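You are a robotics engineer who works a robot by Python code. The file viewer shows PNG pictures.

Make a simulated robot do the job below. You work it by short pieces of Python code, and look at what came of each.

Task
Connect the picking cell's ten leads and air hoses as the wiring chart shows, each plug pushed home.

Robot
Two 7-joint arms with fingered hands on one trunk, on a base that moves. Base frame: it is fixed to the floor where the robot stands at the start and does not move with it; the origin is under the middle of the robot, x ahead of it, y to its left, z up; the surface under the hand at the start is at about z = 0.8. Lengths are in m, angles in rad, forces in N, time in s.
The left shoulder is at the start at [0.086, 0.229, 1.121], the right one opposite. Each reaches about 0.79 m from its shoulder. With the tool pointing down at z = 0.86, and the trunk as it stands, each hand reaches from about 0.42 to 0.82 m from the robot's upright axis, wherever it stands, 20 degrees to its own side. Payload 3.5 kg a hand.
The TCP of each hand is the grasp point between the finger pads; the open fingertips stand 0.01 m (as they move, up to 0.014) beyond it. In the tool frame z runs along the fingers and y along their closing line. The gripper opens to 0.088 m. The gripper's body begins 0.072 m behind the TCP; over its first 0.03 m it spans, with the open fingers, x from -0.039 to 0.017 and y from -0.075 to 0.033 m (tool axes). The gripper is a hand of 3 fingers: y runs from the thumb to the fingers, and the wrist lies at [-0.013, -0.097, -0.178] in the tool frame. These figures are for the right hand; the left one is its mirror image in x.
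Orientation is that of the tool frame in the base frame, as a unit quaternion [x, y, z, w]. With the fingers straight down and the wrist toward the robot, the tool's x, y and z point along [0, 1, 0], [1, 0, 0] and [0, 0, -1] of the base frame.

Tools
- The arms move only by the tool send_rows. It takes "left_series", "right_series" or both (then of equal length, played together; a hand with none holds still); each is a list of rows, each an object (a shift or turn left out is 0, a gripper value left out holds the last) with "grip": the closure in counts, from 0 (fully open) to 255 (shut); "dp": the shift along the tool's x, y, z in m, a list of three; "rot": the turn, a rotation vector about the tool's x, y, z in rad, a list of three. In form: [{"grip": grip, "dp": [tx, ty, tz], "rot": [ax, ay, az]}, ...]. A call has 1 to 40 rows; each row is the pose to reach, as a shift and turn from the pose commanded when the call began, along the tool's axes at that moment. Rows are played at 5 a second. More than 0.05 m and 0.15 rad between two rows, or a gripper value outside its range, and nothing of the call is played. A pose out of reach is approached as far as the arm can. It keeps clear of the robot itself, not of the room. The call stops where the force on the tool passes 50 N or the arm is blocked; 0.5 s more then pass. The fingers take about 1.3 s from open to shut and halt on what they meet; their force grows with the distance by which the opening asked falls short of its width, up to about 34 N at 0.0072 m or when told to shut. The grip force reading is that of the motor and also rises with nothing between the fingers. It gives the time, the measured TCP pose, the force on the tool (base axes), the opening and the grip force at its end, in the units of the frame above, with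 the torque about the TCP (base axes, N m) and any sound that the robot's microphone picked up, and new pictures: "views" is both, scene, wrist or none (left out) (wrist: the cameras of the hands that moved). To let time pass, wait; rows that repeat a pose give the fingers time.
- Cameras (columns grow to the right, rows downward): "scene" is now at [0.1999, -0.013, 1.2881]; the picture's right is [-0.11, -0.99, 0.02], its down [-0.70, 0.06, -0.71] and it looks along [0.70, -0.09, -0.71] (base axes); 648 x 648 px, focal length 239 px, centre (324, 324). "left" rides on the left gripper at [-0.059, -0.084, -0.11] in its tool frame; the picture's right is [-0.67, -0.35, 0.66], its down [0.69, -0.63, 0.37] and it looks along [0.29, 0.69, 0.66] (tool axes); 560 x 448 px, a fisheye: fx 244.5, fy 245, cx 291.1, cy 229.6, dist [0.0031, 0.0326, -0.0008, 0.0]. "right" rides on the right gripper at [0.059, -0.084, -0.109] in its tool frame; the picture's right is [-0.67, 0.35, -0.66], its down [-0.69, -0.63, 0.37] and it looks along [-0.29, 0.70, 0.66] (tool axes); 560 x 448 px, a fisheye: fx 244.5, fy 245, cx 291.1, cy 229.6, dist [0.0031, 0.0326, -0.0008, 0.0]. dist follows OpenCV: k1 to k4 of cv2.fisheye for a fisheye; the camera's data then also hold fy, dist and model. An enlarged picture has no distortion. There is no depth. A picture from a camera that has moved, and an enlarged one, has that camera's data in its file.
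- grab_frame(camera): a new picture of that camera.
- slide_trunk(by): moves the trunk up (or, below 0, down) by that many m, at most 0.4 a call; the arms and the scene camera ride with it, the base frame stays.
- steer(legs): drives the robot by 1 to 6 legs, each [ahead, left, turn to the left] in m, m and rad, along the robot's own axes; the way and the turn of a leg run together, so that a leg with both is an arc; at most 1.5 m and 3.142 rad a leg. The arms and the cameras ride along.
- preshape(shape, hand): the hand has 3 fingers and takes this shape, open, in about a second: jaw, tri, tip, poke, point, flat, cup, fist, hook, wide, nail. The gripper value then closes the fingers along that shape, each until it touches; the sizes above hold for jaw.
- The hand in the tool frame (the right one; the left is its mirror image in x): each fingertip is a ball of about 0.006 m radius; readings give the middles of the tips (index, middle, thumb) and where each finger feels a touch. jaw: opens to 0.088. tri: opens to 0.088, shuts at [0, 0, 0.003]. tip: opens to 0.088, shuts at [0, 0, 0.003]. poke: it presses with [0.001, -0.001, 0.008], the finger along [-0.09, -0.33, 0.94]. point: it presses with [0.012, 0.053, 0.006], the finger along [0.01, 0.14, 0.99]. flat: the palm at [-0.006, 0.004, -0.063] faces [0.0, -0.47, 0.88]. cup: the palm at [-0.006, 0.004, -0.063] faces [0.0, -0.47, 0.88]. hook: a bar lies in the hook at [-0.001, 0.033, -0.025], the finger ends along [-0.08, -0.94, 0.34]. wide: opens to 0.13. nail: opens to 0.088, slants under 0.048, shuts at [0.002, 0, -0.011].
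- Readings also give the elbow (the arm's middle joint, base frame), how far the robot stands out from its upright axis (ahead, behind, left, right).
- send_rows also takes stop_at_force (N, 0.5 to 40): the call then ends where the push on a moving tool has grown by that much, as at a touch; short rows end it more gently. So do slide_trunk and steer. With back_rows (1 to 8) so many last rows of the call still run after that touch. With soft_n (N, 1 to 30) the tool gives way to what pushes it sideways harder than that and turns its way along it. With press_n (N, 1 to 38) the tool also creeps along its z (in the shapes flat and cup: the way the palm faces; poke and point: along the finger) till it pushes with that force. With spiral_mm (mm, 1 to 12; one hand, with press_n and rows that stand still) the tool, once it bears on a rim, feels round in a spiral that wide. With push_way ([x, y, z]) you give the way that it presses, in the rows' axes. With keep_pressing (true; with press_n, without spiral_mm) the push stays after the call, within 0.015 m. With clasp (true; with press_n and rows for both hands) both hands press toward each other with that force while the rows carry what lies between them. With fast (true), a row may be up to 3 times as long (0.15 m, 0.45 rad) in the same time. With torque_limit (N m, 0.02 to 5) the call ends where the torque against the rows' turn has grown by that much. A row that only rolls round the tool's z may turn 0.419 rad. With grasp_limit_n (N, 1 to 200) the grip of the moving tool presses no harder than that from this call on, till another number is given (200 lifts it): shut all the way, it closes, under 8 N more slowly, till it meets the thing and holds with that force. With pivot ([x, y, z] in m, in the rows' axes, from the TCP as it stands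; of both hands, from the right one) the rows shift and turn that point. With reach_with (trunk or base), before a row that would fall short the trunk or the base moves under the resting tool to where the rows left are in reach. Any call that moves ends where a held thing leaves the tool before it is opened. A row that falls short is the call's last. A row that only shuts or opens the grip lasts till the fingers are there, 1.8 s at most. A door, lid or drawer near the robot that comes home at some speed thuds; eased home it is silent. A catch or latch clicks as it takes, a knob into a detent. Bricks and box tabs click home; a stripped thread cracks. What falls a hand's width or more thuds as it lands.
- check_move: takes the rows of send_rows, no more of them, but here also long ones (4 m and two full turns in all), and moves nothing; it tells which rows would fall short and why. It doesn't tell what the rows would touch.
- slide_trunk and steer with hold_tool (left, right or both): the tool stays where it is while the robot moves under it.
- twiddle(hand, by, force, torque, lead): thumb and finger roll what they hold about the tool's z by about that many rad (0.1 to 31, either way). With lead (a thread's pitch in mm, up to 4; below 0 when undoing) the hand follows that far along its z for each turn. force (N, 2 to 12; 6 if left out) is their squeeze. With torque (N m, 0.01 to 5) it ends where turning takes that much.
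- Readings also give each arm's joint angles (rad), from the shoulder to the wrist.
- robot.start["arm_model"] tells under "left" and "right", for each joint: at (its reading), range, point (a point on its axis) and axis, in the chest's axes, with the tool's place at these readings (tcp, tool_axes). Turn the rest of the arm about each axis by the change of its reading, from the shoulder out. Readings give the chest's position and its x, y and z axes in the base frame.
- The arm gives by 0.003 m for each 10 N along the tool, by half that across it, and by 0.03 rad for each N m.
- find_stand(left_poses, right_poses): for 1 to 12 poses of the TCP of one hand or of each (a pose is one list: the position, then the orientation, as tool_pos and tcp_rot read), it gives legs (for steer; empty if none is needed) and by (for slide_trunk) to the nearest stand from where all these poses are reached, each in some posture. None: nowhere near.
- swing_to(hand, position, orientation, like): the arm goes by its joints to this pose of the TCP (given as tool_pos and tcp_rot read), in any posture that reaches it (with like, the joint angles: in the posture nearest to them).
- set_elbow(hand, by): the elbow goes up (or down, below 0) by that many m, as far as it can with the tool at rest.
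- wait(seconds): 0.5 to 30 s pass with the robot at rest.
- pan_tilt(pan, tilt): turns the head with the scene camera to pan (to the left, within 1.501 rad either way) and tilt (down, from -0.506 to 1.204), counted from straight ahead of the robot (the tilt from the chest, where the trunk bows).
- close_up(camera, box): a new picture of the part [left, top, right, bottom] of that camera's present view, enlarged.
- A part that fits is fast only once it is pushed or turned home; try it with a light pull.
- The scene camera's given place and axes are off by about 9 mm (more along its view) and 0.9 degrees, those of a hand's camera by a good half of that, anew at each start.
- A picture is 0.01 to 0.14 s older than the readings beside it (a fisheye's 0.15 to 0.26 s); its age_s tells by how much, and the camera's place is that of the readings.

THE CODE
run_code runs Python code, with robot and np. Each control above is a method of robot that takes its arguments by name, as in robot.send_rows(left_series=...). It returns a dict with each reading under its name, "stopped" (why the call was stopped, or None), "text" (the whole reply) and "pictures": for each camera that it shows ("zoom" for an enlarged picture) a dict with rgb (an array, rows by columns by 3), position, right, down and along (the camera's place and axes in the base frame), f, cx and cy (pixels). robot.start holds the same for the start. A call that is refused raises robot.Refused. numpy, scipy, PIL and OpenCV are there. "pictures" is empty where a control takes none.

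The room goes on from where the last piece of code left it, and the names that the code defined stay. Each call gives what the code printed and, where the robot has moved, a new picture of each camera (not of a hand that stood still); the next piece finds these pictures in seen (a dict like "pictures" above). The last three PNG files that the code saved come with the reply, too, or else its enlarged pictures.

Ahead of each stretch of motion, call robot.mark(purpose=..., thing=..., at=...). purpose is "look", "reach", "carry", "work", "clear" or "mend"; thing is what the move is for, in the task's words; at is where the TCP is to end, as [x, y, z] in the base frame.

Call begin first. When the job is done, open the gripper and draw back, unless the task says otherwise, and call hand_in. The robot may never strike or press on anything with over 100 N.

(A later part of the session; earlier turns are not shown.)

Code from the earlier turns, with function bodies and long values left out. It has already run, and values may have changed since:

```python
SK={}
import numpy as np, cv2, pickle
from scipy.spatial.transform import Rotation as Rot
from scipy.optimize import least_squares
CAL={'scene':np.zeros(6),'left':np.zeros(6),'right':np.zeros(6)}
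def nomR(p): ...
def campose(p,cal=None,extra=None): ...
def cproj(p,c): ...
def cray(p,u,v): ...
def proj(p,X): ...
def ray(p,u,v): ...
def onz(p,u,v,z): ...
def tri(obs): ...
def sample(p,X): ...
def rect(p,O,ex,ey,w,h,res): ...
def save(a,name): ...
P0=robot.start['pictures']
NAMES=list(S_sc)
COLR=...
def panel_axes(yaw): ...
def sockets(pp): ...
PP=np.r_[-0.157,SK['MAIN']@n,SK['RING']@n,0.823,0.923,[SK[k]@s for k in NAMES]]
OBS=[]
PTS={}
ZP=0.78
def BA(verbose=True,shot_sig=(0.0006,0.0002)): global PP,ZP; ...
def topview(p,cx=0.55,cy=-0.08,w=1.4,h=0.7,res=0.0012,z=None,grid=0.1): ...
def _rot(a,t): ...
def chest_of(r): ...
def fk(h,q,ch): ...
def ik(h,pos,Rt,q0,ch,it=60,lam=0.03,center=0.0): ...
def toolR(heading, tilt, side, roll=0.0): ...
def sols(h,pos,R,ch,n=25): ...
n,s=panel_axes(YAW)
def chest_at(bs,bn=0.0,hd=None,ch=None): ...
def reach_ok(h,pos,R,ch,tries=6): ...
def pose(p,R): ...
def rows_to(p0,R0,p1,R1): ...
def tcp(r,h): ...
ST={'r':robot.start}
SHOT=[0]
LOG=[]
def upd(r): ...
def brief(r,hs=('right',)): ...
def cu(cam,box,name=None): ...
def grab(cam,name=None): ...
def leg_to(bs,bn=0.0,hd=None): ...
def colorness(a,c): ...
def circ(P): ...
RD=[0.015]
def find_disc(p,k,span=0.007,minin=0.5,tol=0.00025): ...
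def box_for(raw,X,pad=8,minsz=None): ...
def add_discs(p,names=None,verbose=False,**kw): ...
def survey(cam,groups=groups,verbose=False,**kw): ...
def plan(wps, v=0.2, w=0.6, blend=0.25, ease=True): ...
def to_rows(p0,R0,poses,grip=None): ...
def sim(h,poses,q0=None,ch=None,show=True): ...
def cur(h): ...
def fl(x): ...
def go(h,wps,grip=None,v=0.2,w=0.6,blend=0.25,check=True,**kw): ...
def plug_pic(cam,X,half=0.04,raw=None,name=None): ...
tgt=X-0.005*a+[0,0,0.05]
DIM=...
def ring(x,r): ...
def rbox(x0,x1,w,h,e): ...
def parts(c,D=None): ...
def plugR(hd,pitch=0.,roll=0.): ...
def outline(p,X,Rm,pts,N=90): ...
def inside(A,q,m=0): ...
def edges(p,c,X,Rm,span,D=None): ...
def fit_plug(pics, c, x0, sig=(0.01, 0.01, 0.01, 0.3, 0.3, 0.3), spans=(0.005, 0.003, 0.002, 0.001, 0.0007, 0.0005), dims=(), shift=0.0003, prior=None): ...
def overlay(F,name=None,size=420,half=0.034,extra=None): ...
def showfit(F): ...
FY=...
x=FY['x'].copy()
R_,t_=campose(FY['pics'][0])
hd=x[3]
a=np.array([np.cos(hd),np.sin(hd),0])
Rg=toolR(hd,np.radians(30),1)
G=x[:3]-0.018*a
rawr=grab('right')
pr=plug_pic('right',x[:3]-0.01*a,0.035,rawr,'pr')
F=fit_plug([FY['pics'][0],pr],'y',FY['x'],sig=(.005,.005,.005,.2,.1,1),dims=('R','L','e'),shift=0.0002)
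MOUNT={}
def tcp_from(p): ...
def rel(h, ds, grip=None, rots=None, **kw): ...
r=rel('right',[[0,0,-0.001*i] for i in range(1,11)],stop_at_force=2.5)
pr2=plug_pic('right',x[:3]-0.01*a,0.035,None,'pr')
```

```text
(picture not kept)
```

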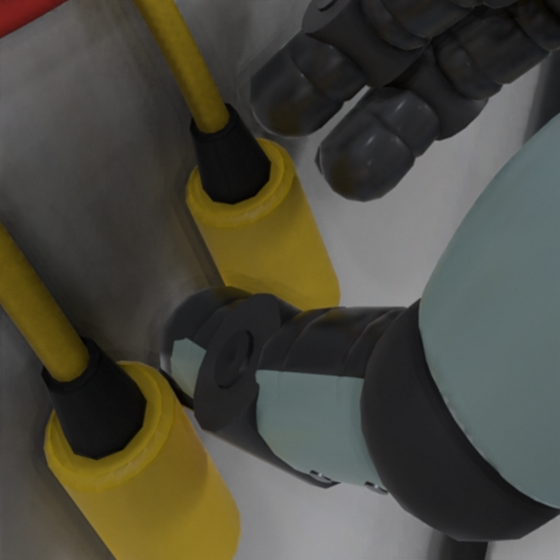

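```python
src=open('lib1.py').read()
S_OFF=dict(zip(NAMES,PP[5:]-PP[5+NAMES.index('MAIN')])); print({k:round(v,4) for k,v in S_OFF.items()})
ZT=0.8008
def BA(verbose=True,shot_sig=(0.0012,0.0005)):
    global PP,ZP
    cams=['scene','left','right']; pk=list(PTS)
    shots=sorted({o[0]['shot'] for o in OBS})
    x0=np.r_[np.concatenate([CAL[c] for c in cams]),PP,ZP,np.concatenate([PTS[k] for k in pk]),np.zeros(6*len(shots))]
    np_=len(PP); o1=18+np_+1; o2=o1+3*len(pk)
    rays=np.array([cray(o[0],o[2],o[3]) for o in OBS]); sig=np.array([o[4] for o in OBS])
    e1=np.cross(rays,[0,1,0]); e1/=np.linalg.norm(e1,axis=1)[:,None]; e2=np.cross(rays,e1)
    allk=NAMES+pk; idx=np.array([allk.index(o[1]) for o in OBS]); si=np.array([shots.index(o[0]['shot']) for o in OBS])
    rep={o[0]['shot']:o[0] for o in OBS}
    def f(x):
        cal={c:x[6*i:6*i+6] for i,c in enumerate(cams)}
        sk=sockets(x[18:18+np_]); X=np.vstack([[sk[k] for k in NAMES],x[o1:o2].reshape(-1,3)])
        ex=x[o2:].reshape(-1,6)
        Rt=[campose(rep[s_],cal,ex[i]) for i,s_ in enumerate(shots)]
        R=np.array([a for a,b in Rt])[si]; t=np.array([b for a,b in Rt])[si]
        c=np.einsum('ni,nij->nj',X[idx]-t,R); c/=np.linalg.norm(c,axis=1)[:,None]
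        r=np.r_[(c*e1).sum(1)/sig,(c*e2).sum(1)/sig]
        r=np.sign(r)*np.sqrt(2*4*(np.sqrt(1+r*r/4)-1))
        pr=[cal['scene']/np.r_[[.012]*3,.005,.005,.008],cal['left']/np.r_[[.007]*3,.004,.004,.005],cal['right']/np.r_[[.007]*3,.004,.004,.005]]
        zz=np.array([x[o1+3*i+2]-x[o1-1] for i,k in enumerate(pk) if k.endswith(('tip','tail'))])/0.001
        return np.r_[r,np.concatenate(pr),zz,(ex/np.r_[[shot_sig[0]]*3,[shot_sig[1]]*3]).ravel(),(x[19]-x[20])/0.0005,(x[o1-1]-ZT-0.0066)/0.0006]
    so=least_squares(f,x0,x_scale=0.001,method='lm')
    x=so.x
    for i,c in enumerate(cams): CAL[c]=x[6*i:6*i+6]
    PP=x[18:18+np_]; ZP=x[o1-1]
    for i,k in enumerate(pk): PTS[k]=x[o1+3*i:o1+3*i+3]
    SK.update(sockets(PP))
    cov=np.linalg.inv(so.jac.T@so.jac); sd=np.sqrt(np.diag(cov))
    if verbose:
        r=so.fun[:2*len(OBS)]
        print('rms',np.sqrt((r**2).mean()),'n',len(OBS))
        for i,c in enumerate(cams): print(c,CAL[c],'+-',sd[6*i:6*i+6])
        print('panel',PP[:5],'+-',sd[18:24],'ZP',round(ZP,4),round(sd[o1-1],4))
    global FIX; FIX=dict(zip(shots,x[o2:].reshape(-1,6)))
    return so,shots,x[o2:].reshape(-1,6)
so,shots,ex=BA(); print(shots); print(ex); print({k:round(v-PP[11],4) for k,v in zip(NAMES,PP[5:])})
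for p in (FY['pics'][0],FY['pics'][1],pr): p['fix']=FIX[p['shot']]
for pics in ([FY['pics'][0],pr],[FY['pics'][0],FY['pics'][1],pr]):
    F=fit_plug(pics,'y',FY['x'],sig=(.005,.005,.005,.2,.1,1),dims=('R','L','e'),shift=0.0002); showfit(F); print(F['D'])
for o in OBS:
    if o[0]['shot'] in('r2','r3'):
        p=o[0]; p['fix']=FIX[p['shot']]; d=find_disc(p,o[1]); print(p['shot'],o[1],d['c']*1000,d['r']*1000); p.pop('fix')
def tcp_from(p):
    Rm,tm=MOUNT[p['cam']]; R=nomR(p)@Rm.T; return p['position']-R@tm,R
for h,tm in(('right',[0.0588,-0.084,-0.1092]),('left',[-0.0587,-0.084,-0.1095])): MOUNT[h]=(MOUNT[h][0],np.array(tm))
tp,tR=tcp_from(pr2); print(tp)
im=pr2['rgb'].copy(); R_,t_=campose(pr2)
for ft in ST['r']['right_fingertips']:
    X=tp+tR@ft; uv=proj(pr2,X); cv2.circle(im,(int(uv[0]),int(uv[1])),int(0.006*pr2['f']/((X-t_)@R_)[2]),(0,255,255),1)
save(im,'tips')
print('plug mid in tool',tR.T@(F['x'][:3]-0.0125*plugR(*F['x'][3:])[:,0]-tp))
```

```text
{'RING': np.float64(0.01), 'D_OUT': np.float64(0.0859), 'D_POW': np.float64(0.13), 'D_TRIG': np.float64(0.174), 'C_DEP': np.float64(0.243), 'C_COL': np.float64(0.2871), 'MAIN': np.float64(0.0), 'AUX': np.float64(0.044), 'V_POW': np.float64(0.1129), 'V_STR': np.float64(0.157), 'V_COL': np.float64(0.2011), 'V_DEP': np.float64(0.2451), 'V_GRIP': np.float64(0.2892), 'OPEN': np.float64(0.3582), 'CLOSE': np.float64(0.4022), 'REG': np.float64(0.4823), 'COIL': np.float64(0.3602), 'FEED': np.float64(0.4043), 'PUSH': np.float64(0.4484), 'PULL': np.float64(0.4925)}
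rms 0.23410672871736107 n 219
scene [ 0.0179 -0.0024  0.003  -0.0043 -0.0085 -0.0002] +- [0.0019 0.0014 0.0015 0.0009 0.0011 0.0011]
left [-0.0033  0.0058 -0.0044  0.0002 -0.0044  0.0014] +- [0.0017 0.0015 0.0017 0.0011 0.0009 0.0012]
right [ 0.0087  0.0087  0.0015  0.0002 -0.0076 -0.0002] +- [0.0019 0.0013 0.0015 0.0009 0.0009 0.001 ]
panel [-0.1585  0.6972  0.6972  0.8374  0.9374] +- [0.0021 0.001  0.001  0.001  0.001  0.0014] ZP 0.8073 0.0006
['l0', 'l1', 'l2', 'r0', 'r1', 'r2', 'r3', 's0', 's1', 's2']
[[-0.0002 -0.     -0.0008 -0.0002 -0.     -0.0002]
 [ 0.0019  0.0007  0.0016  0.0008 -0.0007  0.0003]
 [-0.0018 -0.0005 -0.0009 -0.0006  0.0007 -0.0001]
 [-0.0001  0.0001  0.0003 -0.0003 -0.      0.0001]
 [ 0.0004  0.0001  0.0001  0.0002  0.      0.0001]
 [-0.0007  0.0009 -0.0004  0.0006  0.0003 -0.0005]
 [ 0.0006 -0.0008  0.0001 -0.0005 -0.0004  0.0003]
 [ 0.     -0.0004  0.0001 -0.0001 -0.      0.0001]
 [ 0.      0.0002  0.0001  0.0001 -0.     -0.0001]
 [ 0.0001  0.0002 -0.0001 -0.0001 -0.0001 -0.0001]]
{'RING': np.float64(0.01), 'D_OUT': np.float64(0.0858), 'D_POW': np.float64(0.1298), 'D_TRIG': np.float64(0.1737), 'C_DEP': np.float64(0.2427), 'C_COL': np.float64(0.2867), 'MAIN': np.float64(0.0), 'AUX': np.float64(0.0439), 'V_POW': np.float64(0.1128), 'V_STR': np.float64(0.1568), 'V_COL': np.float64(0.2008), 'V_DEP': np.float64(0.2447), 'V_GRIP': np.float64(0.2888), 'OPEN': np.float64(0.3577), 'CLOSE': np.float64(0.4017), 'REG': np.float64(0.4816), 'COIL': np.float64(0.3597), 'FEED': np.float64(0.4038), 'PUSH': np.float64(0.4478), 'PULL': np.float64(0.4918)}
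front [ 0.5295 -0.4489  0.8069] hd,pitch,roll [-16.6  -1.    0. ] sd [1.21 0.38 0.75] [0.5 0.6 0. ] inl [(79, 79, 0.01), (53, 55, 0.01)] sh [[0.0, -0.1], [0.0, 0.1]]
{'R': np.float64(0.0068905382066090665), 'L': np.float64(0.025273725002272027), 'rp': 0.00175, 'Lp': 0.0135, 'e': np.float64(0.0004712492653451995)}
front [ 0.53   -0.4487  0.8066] hd,pitch,roll [-16.8  -0.8   0. ] sd [0.43 0.16 0.25] [0.2 0.3 0. ] inl [(79, 79, 0.02), (67, 77, 0.1), (53, 55, 0.03)] sh [[-0.1, -0.1], [-0.1, 0.0], [0.1, 0.2]]
{'R': np.float64(0.006901748973473301), 'L': np.float64(0.02525627964731892), 'rp': 0.00175, 'Lp': 0.0135, 'e': np.float64(0.0004384687691133023)}
r2 OPEN [-0.0114 -0.0187] 14.593351420885002
r2 CLOSE [-0.0071 -0.0046] 14.598528469960815
r2 COIL [0.0081 0.0326] 14.570641810121579
r2 FEED [-0.0078 -0.0397] 14.53684966740246
r2 PUSH [0.0038 0.0179] 14.566253435439123
r3 COIL [0.0208 0.0405] 14.570084464531496
r3 FEED [-0.0123 -0.0129] 14.529214444448128
r3 CLOSE [ 0.1089 -0.1038] 14.563676413967874
[ 0.5108 -0.4423  0.8121]
plug mid in tool [-0.0041 -0.0006  0.0084]
at 10 s; pictures: tips.png
```

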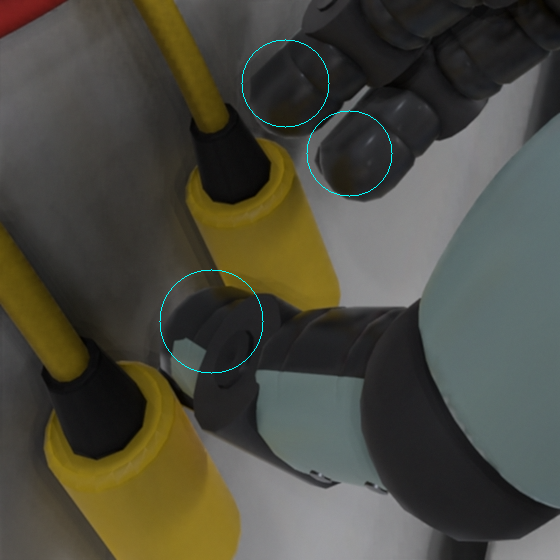

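```python
d=0.0022*a+np.array([0,0,0.0006])
r=rel('right',[d,d],grip=[190,255],grasp_limit_n=200); brief(r); print(r['right_fingertips'],r.get('right_touch'))
p1=plug_pic('right',x[:3]-0.01*a,0.035,None,'p1')
```

```text
t 11.7 stopped: None 
right [0.5116, -0.4427, 0.8124] F [1.1, 0.9, 2.5] T [-0.01, -0.04, 0.05] w 0.0066 gf 5.1 q [1.386, 1.145, -1.438, 1.799, 1.375, -0.503, -0.37] elb [0.2024, -0.6858, 1.0761]
[[0.0045, 0.0105, 0.0038], [-0.009, 0.0043, 0.0032], [-0.0011, -0.0158, 0.0034]] [[0.0056, 0.0076, 0.006], [-0.0072, 0.0023, 0.0082], [-0.0008, -0.0093, 0.0041]]
at 12 s; pictures: scene, right, p1.png
```

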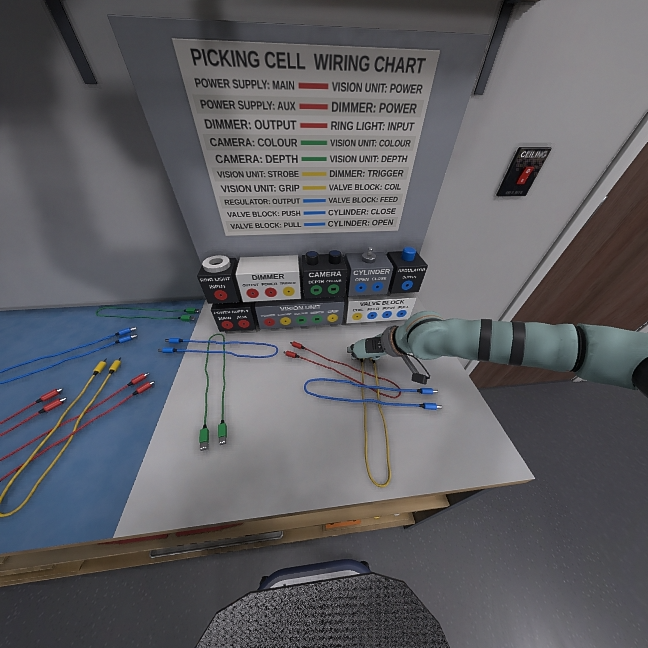

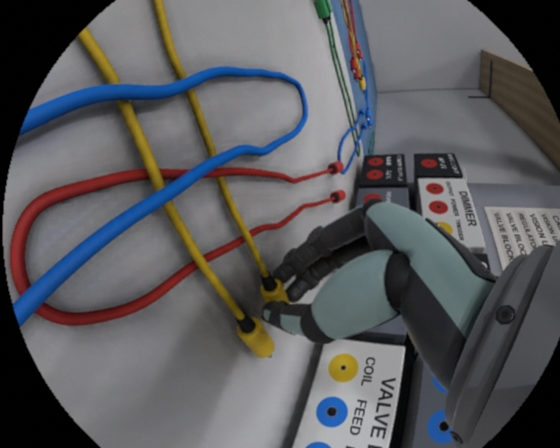

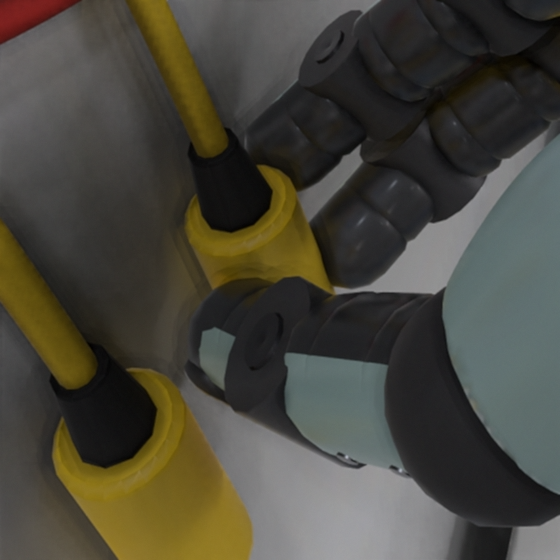

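```python
print(ST['r']['text'])
import inspect
print([m for m in dir(robot) if not m.startswith('_')])
```

```text
clock: 11.7
left_tool_pos: [0.3906, -0.2801, 1.385]
left_tcp_rot: [0.763, 0.647, -0.001, 0.0]
left_ft_force: [0.4, -0.9, -0.2]
left_ft_torque: [0.01, 0.01, 0.02]
left_width: 0.0876
left_gripper_force: 0.0
left_shape: jaw
left_fingertips: [[-0.0049, 0.0487, 0.0036], [0.0089, 0.0494, 0.0037], [0.0003, -0.0495, 0.0004]]
left_joint angles: [2.833, 0.595, -1.475, 0.88, 2.756, -2.328, 1.778]
left_elbow: [0.2254, -0.0358, 1.3845]
right_tool_pos: [0.5116, -0.4427, 0.8124]
right_tcp_rot: [0.14, 0.956, -0.037, 0.253]
right_ft_force: [1.1, 0.9, 2.5]
right_ft_torque: [-0.01, -0.04, 0.05]
right_width: 0.0066
right_gripper_force: 5.1
right_shape: jaw
right_fingertips: [[0.0045, 0.0105, 0.0038], [-0.009, 0.0043, 0.0032], [-0.0011, -0.0158, 0.0034]]
right_touch: [[0.0056, 0.0076, 0.006], [-0.0072, 0.0023, 0.0082], [-0.0008, -0.0093, 0.0041]]
right_joint angles: [1.386, 1.145, -1.438, 1.799, 1.375, -0.503, -0.37]
right_elbow: [0.2024, -0.6858, 1.0761]
right joints allow a turn about the tool's z of: [2.793, -4.538]
trunk travel left (down, up): [-0.173, 0.282]
robot x, y, heading: [-0.0363, -0.1991, -0.167]
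stands out: [0.599, 0.246, 0.286, 0.517]
chest position: [0.0026, -0.2052, 1.0923]
chest axes: [[0.9642, -0.1599, -0.2114], [0.1638, 0.9865, 0.0008], [0.2084, -0.0354, 0.9774]]
head pan, tilt: [-0.112, 0.572]
['Refused', 'start']
at 12 s; pictures: none, as the robot has not moved
```

```python
robot.mark(purpose='mend',thing='first plug of the yellow lead: grip anew with a fingertip pinch',at=fl(cur('right')[0]+[0,0,0.03]))
r=rel('right',[[0,0,0],[0,0,0.004],[0,0,0.015],[0,0,0.026],[0,0,0.03]],grip=188)
r=upd(robot.preshape(shape='tip',hand='right')); brief(r); print(r['right_fingertips'])
```

```text
t 15.1 stopped: None 
right [0.5139, -0.442, 0.8427] F [0.2, 0.1, -0.2] T [0.02, 0.01, -0.04] w 0.0772 gf 0.1 q [1.442, 1.182, -1.428, 1.834, 1.457, -0.55, -0.375] elb [0.1973, -0.6872, 1.094]
[[0.0006, 0.0497, 0.0017], [-0.0081, -0.0029, -0.0372], [0.0005, -0.0482, 0.0015]]
at 15 s; pictures: scene, right
```

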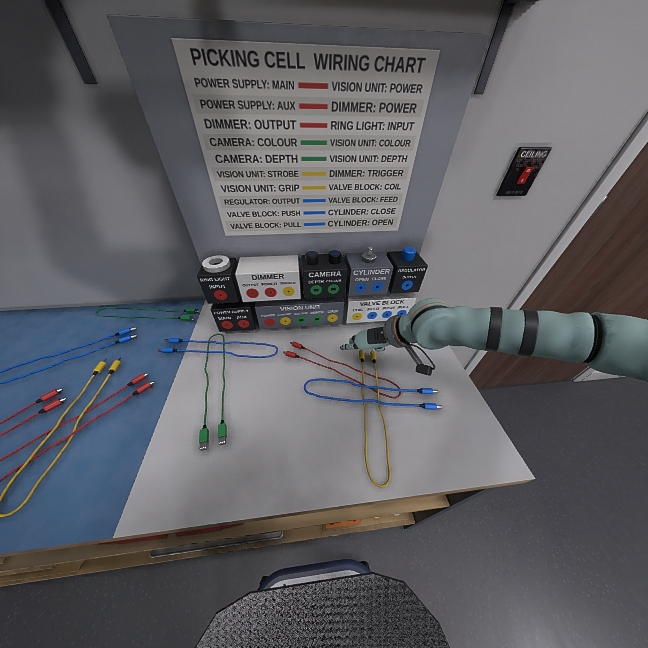

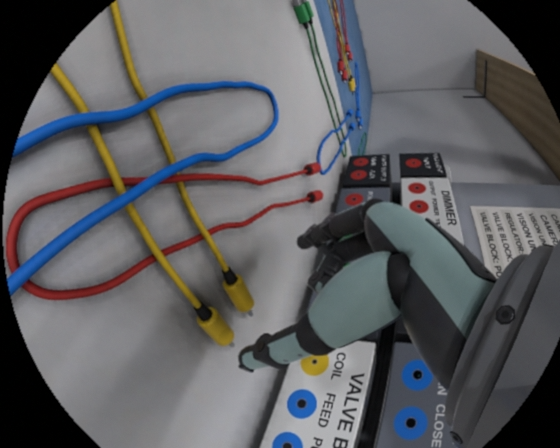

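```python
lib5=r'''
def hand_mask(p,h=None): pass
def see_discs(cam,raw=None,names=None,maxn=6,minin=0.55,near=None):
    raw=raw or grab(cam); H,W=raw['rgb'].shape[:2]; R_,t_=campose(raw); out=[]
    ks=sorted(names or NAMES,key=lambda k:np.linalg.norm(SK[k]-(t_ if near is None else near)))
    nn,ss=panel_axes(PP[0]); done=set()
    for k in ks:
        if len(out)>=maxn: break
        if k in done: continue
        uv=proj(raw,SK[k]); d=SK[k]-t_; d/=np.linalg.norm(d)
        if not(12<uv[0]<W-12 and 10<uv[1]<H-10) or d@nn<0.3 or d@R_[:,2]<0.4: continue
        th=np.linspace(0,2*np.pi,16,endpoint=False); Xr=SK[k]+0.0115*(np.cos(th)[:,None]*ss+np.sin(th)[:,None]*np.array([0,0,1.]))
        if (colorness(sample(raw,Xr),COLR[k])>14).mean()<0.4: continue
        X=np.array([SK[k]+d for d in (0.022*ss,-0.022*ss,[0,0,.022],[0,0,-.022])])
        try: p=cu(cam,box_for(raw,X,4))
        except robot.Refused: continue
        for k2 in ks:
            if k2 in done: continue
            u2=proj(p,SK[k2]); Hh=p['rgb'].shape[0]
            if k2!=k and not(40<u2[0]<Hh-40 and 40<u2[1]<Hh-40): continue
            dd=find_disc(p,k2,span=0.005,minin=minin)
            if dd is not None and abs(dd['r']-0.01465)<0.0006: out.append((p,k2,dd)); done.add(k2)
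    return out
def fixshot(ds,sig=(0.002,0.0008),verbose=True):
    if not ds: return np.zeros(6)
    def f(e):
        r=[]
        for p,k,d in ds:
            R_,t_=campose(p,None,e); c=(SK[k]-t_)@R_; dist=np.linalg.norm(c); v=cray(p,*d['uv'])
            sg=max(0.00008,0.3*dist/p['f'])*(1 if d['n']>75 else 2.5)
            r+=list((c/dist-v)*dist/sg)
        r=np.array(r); r=np.sign(r)*np.sqrt(8*(np.sqrt(1+r*r/4)-1))
        return np.r_[r,e/np.r_[[sig[0]]*3,[sig[1]]*3]]
    so=least_squares(f,np.zeros(6),x_scale=0.001)
    if verbose: print('fix',ds[0][0]['shot'],(so.x*1000).round(1),[k for p,k,d in ds],'rms %.2f'%np.sqrt((so.fun[:-6]**2).mean()))
    for p,k,d in ds:
        R_,t_=campose(p); dist=np.linalg.norm(SK[k]-t_)
        NEWOBS.append(({a:b for a,b in p.items() if a not in('rgb','fix')},k,d['uv'][0],d['uv'][1],max(0.3/p['f'],0.0001/dist)*(1 if d['n']>75 else 2.5)))
    return so.x
RAW={}; 
def look(cam,fix=True,**kw):
    raw=grab(cam)
    if raw['shot'] not in FIX or not fix:
        FIX[raw['shot']]=fixshot(see_discs(cam,raw,**kw)) if fix else np.zeros(6)
    RAW[cam]=raw; return raw
def zoom(cam,X,half=0.03,name=None):
    raw=RAW.get(cam)
    if raw is None or raw['shot']!='%s%d'%(cam[0],SHOT[0]): raw=look(cam)
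    p=plug_pic(cam,np.asarray(X),half,raw,name); p['fix']=FIX[p['shot']]; return p
def tcp_true(p):
    R,t=campose(p,None,FIX.get(p['shot'])); c=CAL[p['cam']]
    R0=R@Rot.from_rotvec(c[:3]).as_matrix().T; t0=t-R0@c[3:]
    Rm,tm=MOUNT[p['cam']]; Rt=R0@Rm.T; return t0-Rt@tm,Rt
def best(h):
    raw=RAW.get(h)
    if raw is None or raw['shot']!='%s%d'%(h[0],SHOT[0]): raw=look(h)
    return tcp_true(raw)
def go(h,wps,grip=None,v=0.2,w=0.6,blend=0.25,check=True,start=None,hold=0,**kw):
    p0,R0=start or best(h); poses=plan([(p0,R0)]+list(wps),v,w,blend)
    if isinstance(grip,tuple):
        g0,g1,a,b=grip; u=np.clip((np.arange(1,len(poses)+1)/len(poses)-a)/(b-a),0,1); grip=list(g0+(g1-g0)*u)
    rows=to_rows(p0,R0,poses,grip); rows+= [dict(rows[-1])]*hold
    assert len(rows)<=40,len(rows)
    if check:
        c=robot.check_move(**{h+'_series':rows})
        if 'every row is in reach' not in c['text']:
            raise RuntimeError(c['text'])
    return upd(robot.send_rows(**{h+'_series':rows},**kw))
def measure(cams,c,x0,sig,half=0.032,name='fit',**kw):
    x0=np.array(x0,float); a=plugR(*x0[3:])[:,0]
    pics=[zoom(cm,x0[:3]-0.011*a,half) for cm in cams]
    F=fit_plug(pics,c,x0,sig=sig,**kw); showfit(F)
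    if name: overlay(F,name)
    return F
'''
open('lib5.py','w').write(lib5); NEWOBS=[]; exec(lib5); RD[0]=0.0146
for c in 'yrb': DIM[c].update(R=0.0069,L=0.02525,e=0.00045)
x0=F['x'].copy(); x0[2]=ZP
F=measure(['right','scene'],'y',x0,(.005,.005,.002,.2,.03,1))
print(best('right')[0],cur('right')[0])
x=F['x']; hd=x[3]; a=np.array([np.cos(hd),np.sin(hd),0]); Rg=toolR(hd,np.radians(30),1)
G=x[:3]-0.014*a
G=G-Rg@np.array([0.0005,0,0.003]); print(G)
robot.mark(purpose='reach',thing='first plug of the yellow lead (VISION UNIT: GRIP)',at=fl(G))
r=go('right',[(G+[0,0,0.03],Rg),(G+[0,0,0.003],Rg)],grip=[80,150]+[185]*12,v=0.03); brief(r); print(r['right_fingertips'],r.get('right_touch')); print(best('right')[0])
p1=zoom('right',G,0.035,'p1')
```

```text
fix r7 [ 1.   0.3 -0.1 -0.2 -0.9 -0.3] ['CLOSE', 'OPEN', 'FEED', 'COIL', 'D_POW', 'D_OUT', 'RING'] rms 0.18
fix s7 [ 0.1  0.1 -0.1 -0.  -0.  -0.1] ['D_TRIG', 'C_DEP', 'D_POW', 'D_OUT', 'V_COL', 'V_STR', 'V_DEP', 'V_POW'] rms 0.07
front [ 0.5289 -0.4535  0.8068] hd,pitch,roll [-18.8  -1.1   0. ] sd [0.3  0.22 0.31] [0.2 0.3 0. ] inl [(78, 78, 0.02), (76, 77, 0.11)] sh [[-0.1, -0.0], [-0.2, -0.1]]
[ 0.5122 -0.4424  0.8408] [ 0.5139 -0.442   0.8427]
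[ 0.5146 -0.4487  0.8096]
t 17.2 stopped: None 
right [0.5166, -0.4488, 0.8147] F [0.2, -0.3, 0.1] T [-0.03, -0.01, 0.01] w 0.0244 gf 0.0 q [1.375, 1.15, -1.422, 1.796, 1.335, -0.511, -0.318] elb [0.2014, -0.6874, 1.0734]
[[0.0002, 0.0176, 0.0033], [-0.0068, -0.0026, -0.0396], [-0.0002, -0.019, 0.0025]] None
fix r8 [ 1.5 -0.   1.  -0.8 -0.4  0.1] ['FEED', 'CLOSE', 'COIL', 'D_TRIG', 'D_POW', 'D_OUT'] rms 0.16
[ 0.5151 -0.4479  0.8131]
at 17 s; pictures: scene, right, fit.png, p1.png
```

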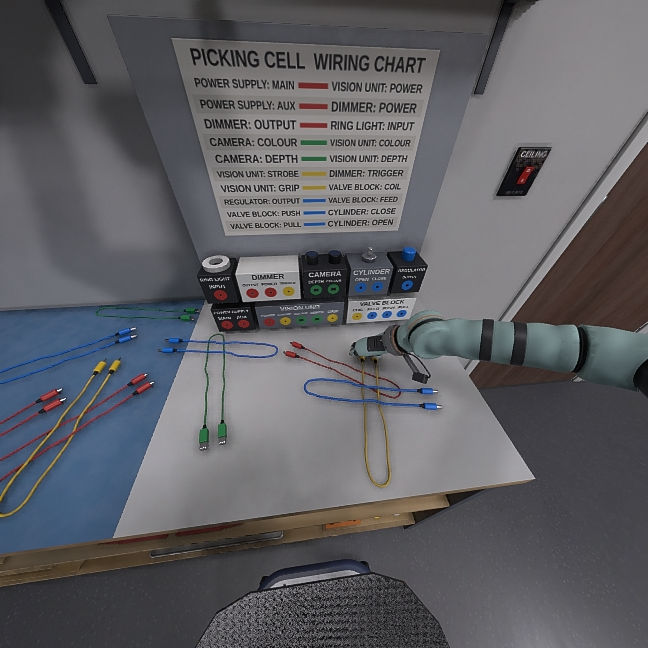

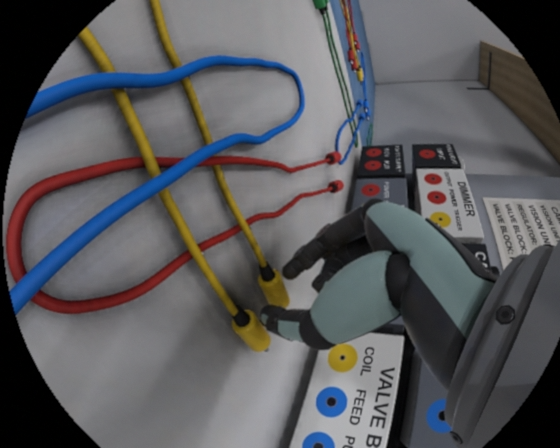

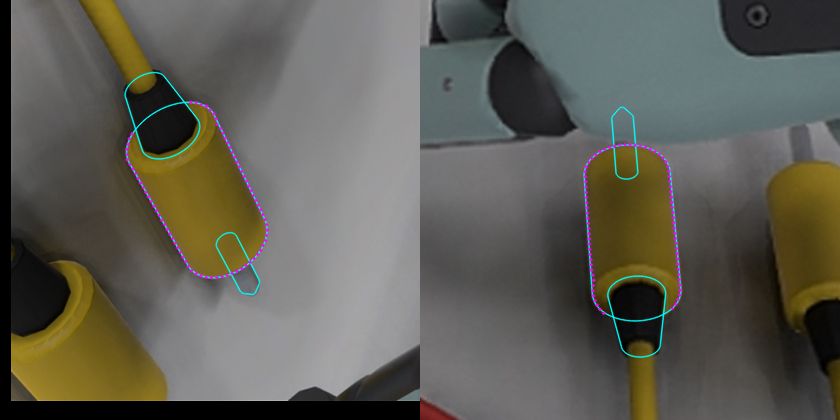

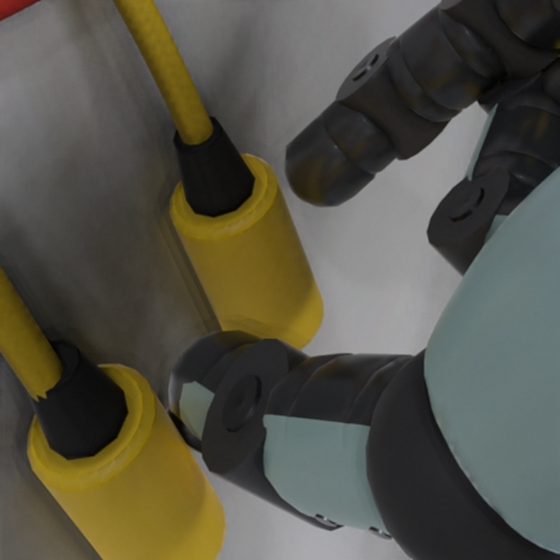

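```python
r=rel('right',[[0,0,-0.001*i] for i in range(1,8)],stop_at_force=2.0); brief(r); print(r['right_fingertips'],r.get('right_touch')); print(best('right')[0])
d=np.array([0,0,0.0005])
r=rel('right',[d],grip=[255]); brief(r); print(r['right_fingertips'],r.get('right_touch'))
p1=zoom('right',G,0.035,'p1')
```

```text
t 19.1 stopped: stopped in row 7 (right hand): the force on the tool changed by as much as was asked; the commanded pose now lies on the row's line, as far along as the tool got 
right [0.5156, -0.4488, 0.8106] F [1.1, 0.4, 0.7] T [0.02, -0.03, 0.02] w 0.0246 gf 0.0 q [1.367, 1.143, -1.422, 1.792, 1.319, -0.508, -0.312] elb [0.2034, -0.6868, 1.0755]
[[0.0002, 0.0176, 0.0033], [-0.0068, -0.0026, -0.0396], [-0.0002, -0.019, 0.0025]] None
fix r9 [-1.3  0.9  1.  -1.2 -0.5 -0.6] ['FEED', 'COIL', 'D_TRIG', 'D_POW', 'D_OUT', 'V_POW', 'AUX', 'MAIN'] rms 0.17
[ 0.5151 -0.4483  0.8083]
t 20.6 stopped: None 
right [0.5156, -0.4487, 0.8106] F [0.3, 1.4, 0.5] T [-0.01, 0.02, 0.03] w 0.0078 gf 33.8 q [1.367, 1.143, -1.421, 1.792, 1.319, -0.508, -0.312] elb [0.1973, -0.6861, 1.07]
[[0.0011, 0.0088, 0.0036], [-0.0071, -0.0036, -0.0435], [-0.0012, -0.0113, 0.0022]] [[0.0012, 0.0068, 0.0033], None, [-0.0002, -0.0057, 0.0013]]
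fix r10 [-1.5  1.2  1.  -1.1 -0.3 -0.4] ['FEED', 'COIL', 'D_TRIG', 'D_POW', 'D_OUT', 'V_POW', 'AUX', 'MAIN'] rms 0.17
at 21 s; pictures: scene, right, p1.png
```

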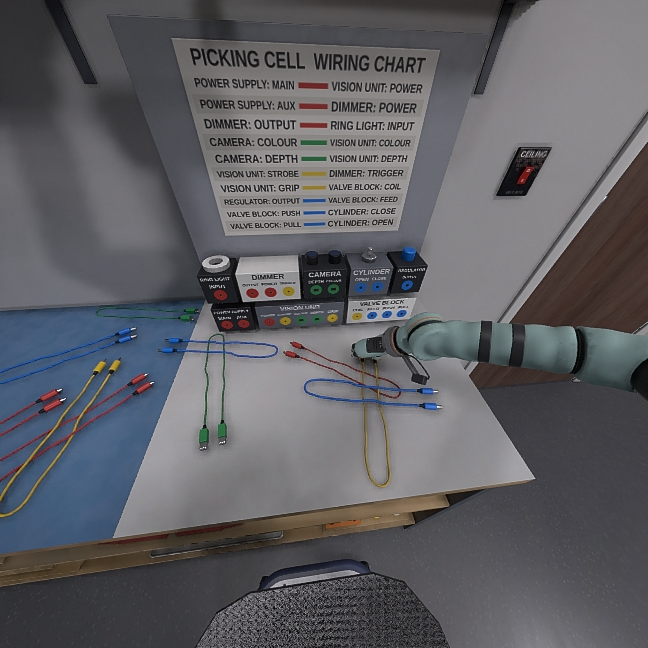

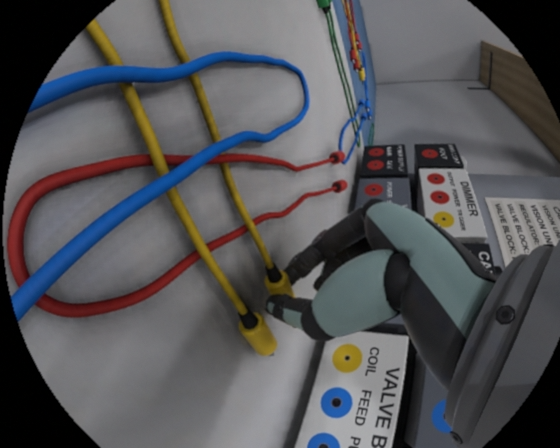

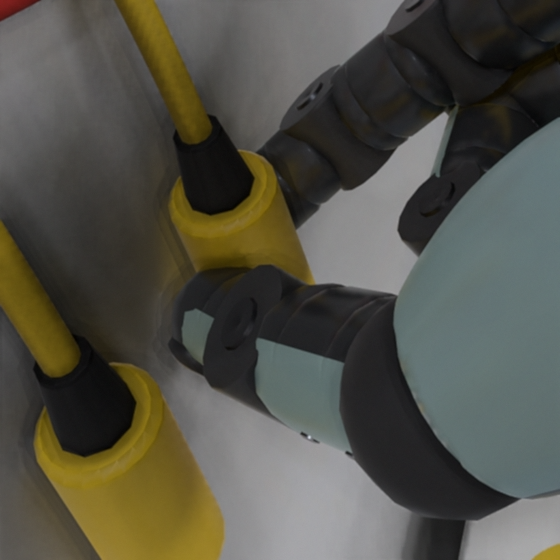

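```python
lib6=r'''
HELD={}
def set_held(h,c,x):
    p,R=best(h); HELD[h]=dict(c=c,t=R.T@(np.array(x[:3])-p),R=R.T@plugR(*x[3:6]))
def plug_now(h):
    p,R=best(h); H=HELD[h]; Rm=R@H['R']; e=Rot.from_matrix(Rm).as_euler('ZYX')
    return np.r_[p+R@H['t'],e[0],-e[1],e[2]]
def tcp_for(h,front,Rm):
    H=HELD[h]; R=Rm@H['R'].T; return front-R@H['t'],R
def nax(): return panel_axes(PP[0])
def at_socket(h,k,gap,roll=0.0):
    n,s=nax(); return tcp_for(h,SK[k]-n*(gap+DIM[HELD[h]['c']]['Lp']),plugR(PP[0],0,roll))
def pin_err(x,c,k):
    n,s=nax(); d=x[:3]+DIM[c]['Lp']*plugR(*x[3:6])[:,0]-SK[k]
    return 'tip gap %.1f right %.1f up %.1f mm; yaw %.1f pitch %.1f roll %.1f'%(-d@n*1000,d@s*1000,d[2]*1000,np.degrees((x[3]-PP[0]+np.pi)%(2*np.pi)-np.pi),np.degrees(x[4]),np.degrees(x[5]))
def disc_outline(k,r=0.0146):
    n,s=nax(); th=np.linspace(0,2*np.pi,40); return SK[k]+r*(np.cos(th)[:,None]*s+np.sin(th)[:,None]*np.array([0,0,1.]))
'''
open('lib6.py','w').write(lib6); exec(lib6)
n,s=nax(); YAW=PP[0]
F2=measure(['right'],'y',F['x'],(.001,.001,.0005,.05,.02,1),spans=(0.002,0.001,0.0007,0.0005),name=None)
set_held('right','y',F2['x']); print(HELD)
p0,R0=best('right'); pe,Re=at_socket('right','V_GRIP',0.009)
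robot.mark(purpose='carry',thing='yellow plug to VISION UNIT: GRIP',at=fl(pe))
r=go('right',[(p0+[0,0,0.035],R0),(pe-0.025*n+[0,0,0.006],Re),(pe,Re)],v=0.08); brief(r); print(r['right_fingertips'],r.get('right_touch'))
x0=plug_now('right'); print(pin_err(x0,'y','V_GRIP'))
T=[zoom(c,x0[:3],0.045)['rgb'] for c in('right','scene','left')]
save(np.hstack([cv2.resize(t,(520,520)) for t in T]),'views')
```

```text
front [ 0.5291 -0.4538  0.8066] hd,pitch,roll [-18.2  -0.8   0. ] sd [0.47 0.44 0.34] [1.1 0.8 0. ] inl [(44, 45, 0.03)] sh [[-0.1, 0.0]]
{'right': {'c': 'y', 't': array([-0.012 , -0.0009,  0.009 ]), 'R': array([[-0.8588,  0.0048, -0.5124],
       [ 0.0045,  1.    ,  0.0017],
       [ 0.5124, -0.0009, -0.8588]])}}
t 23.2 stopped: None 
right [0.6053, -0.3998, 0.8401] F [-0.6, -0.7, -0.7] T [-0.02, -0.01, 0.03] w 0.0074 gf 33.6 q [1.461, 0.859, -1.319, 1.351, 1.895, -0.668, -0.92] elb [0.264, -0.6235, 1.0574]
[[0.0011, 0.0088, 0.0036], [-0.0071, -0.002, -0.0492], [-0.0006, -0.0096, 0.0017]] [[0.0019, 0.0067, 0.0042], None, [-0.0001, -0.0057, 0.002]]
fix r11 [ 2.  -1.8  0.8 -0.6 -0.8 -0.1] ['COIL', 'V_STR', 'V_POW', 'D_POW', 'D_OUT', 'RING'] rms 0.16
tip gap 8.9 right -0.1 up 0.7 mm; yaw -0.1 pitch 0.2 roll 0.0
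fix s11 [ 0.1  0.2 -0.  -0.  -0.1 -0.2] ['D_TRIG', 'C_DEP', 'D_POW', 'D_OUT', 'V_COL', 'V_STR', 'V_DEP', 'V_POW'] rms 0.06
fix l11 [-1.4 -0.9 -0.9 -0.5  0.9  0.4] ['C_DEP', 'C_COL', 'D_TRIG', 'OPEN', 'D_POW', 'V_DEP', 'V_GRIP', 'V_COL', 'V_STR', 'V_POW'] rms 0.19
at 23 s; pictures: scene, right, views.png
```

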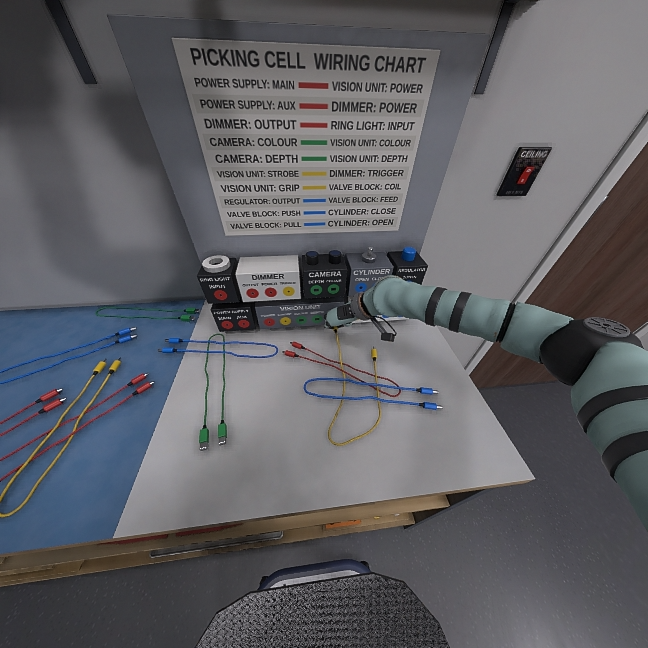

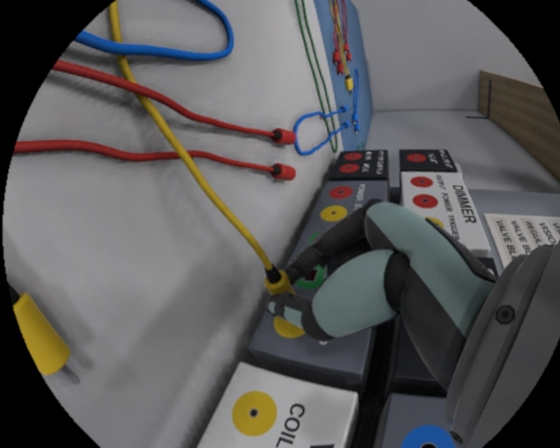

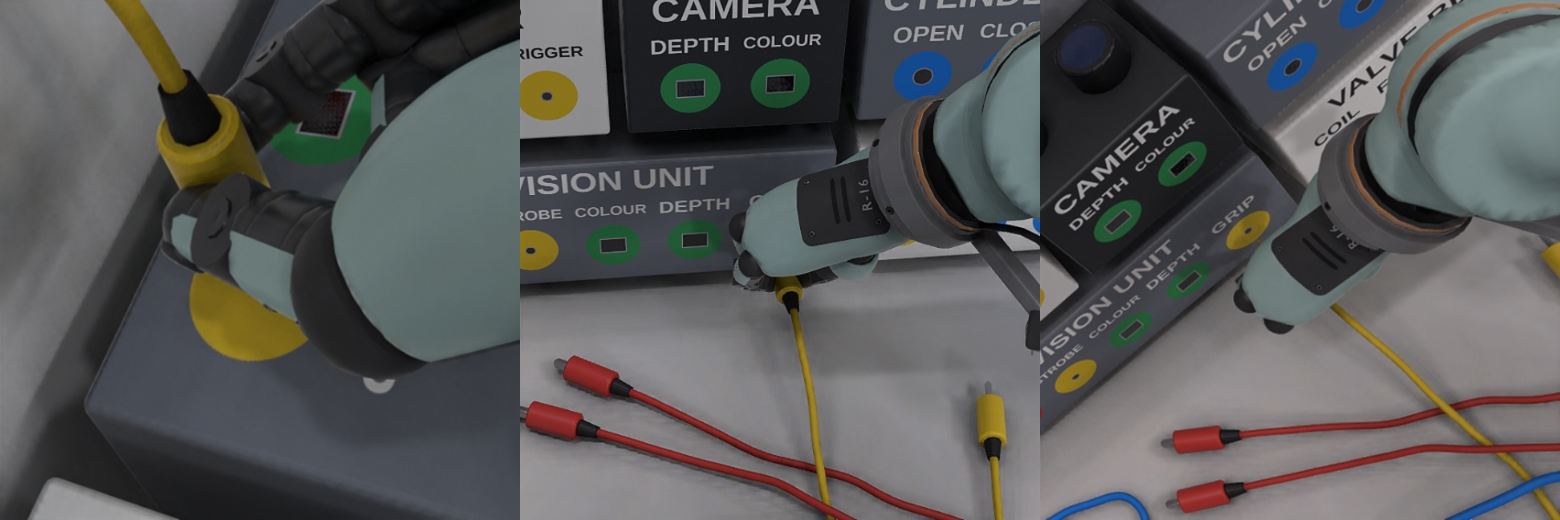

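```python
for cams in (['right'],['right','scene']):
    Fh=measure(cams,'y',x0,(.002,.002,.002,.08,.08,1),half=0.028,spans=(0.003,0.002,0.001,0.0007,0.0005,0.0005),shift=0.0002)
    print(pin_err(Fh['x'],'y','V_GRIP'))
overlay(Fh,'fit',size=600,half=0.028,extra=[disc_outline('V_GRIP')]);
```

```text
front [ 0.6179 -0.4033  0.8389] hd,pitch,roll [-7.2  1.3  0. ] sd [0.48 0.78 0.65] [2.3 1.9 0. ] inl [(41, 42, 0.03)] sh [[0.0, -0.0]]
tip gap 9.8 right -0.2 up 1.9 mm; yaw 1.9 pitch 1.3 roll 0.0
front [ 0.6184 -0.4032  0.8388] hd,pitch,roll [-7.6  1.8  0. ] sd [0.3  0.48 0.44] [1.3 1.1 0. ] inl [(41, 42, 0.03), (23, 36, 0.15)] sh [[-0.0, 0.0], [-0.1, -0.0]]
tip gap 9.4 right -0.4 up 1.9 mm; yaw 1.5 pitch 1.8 roll 0.0
at 23 s; pictures: fit.png
```

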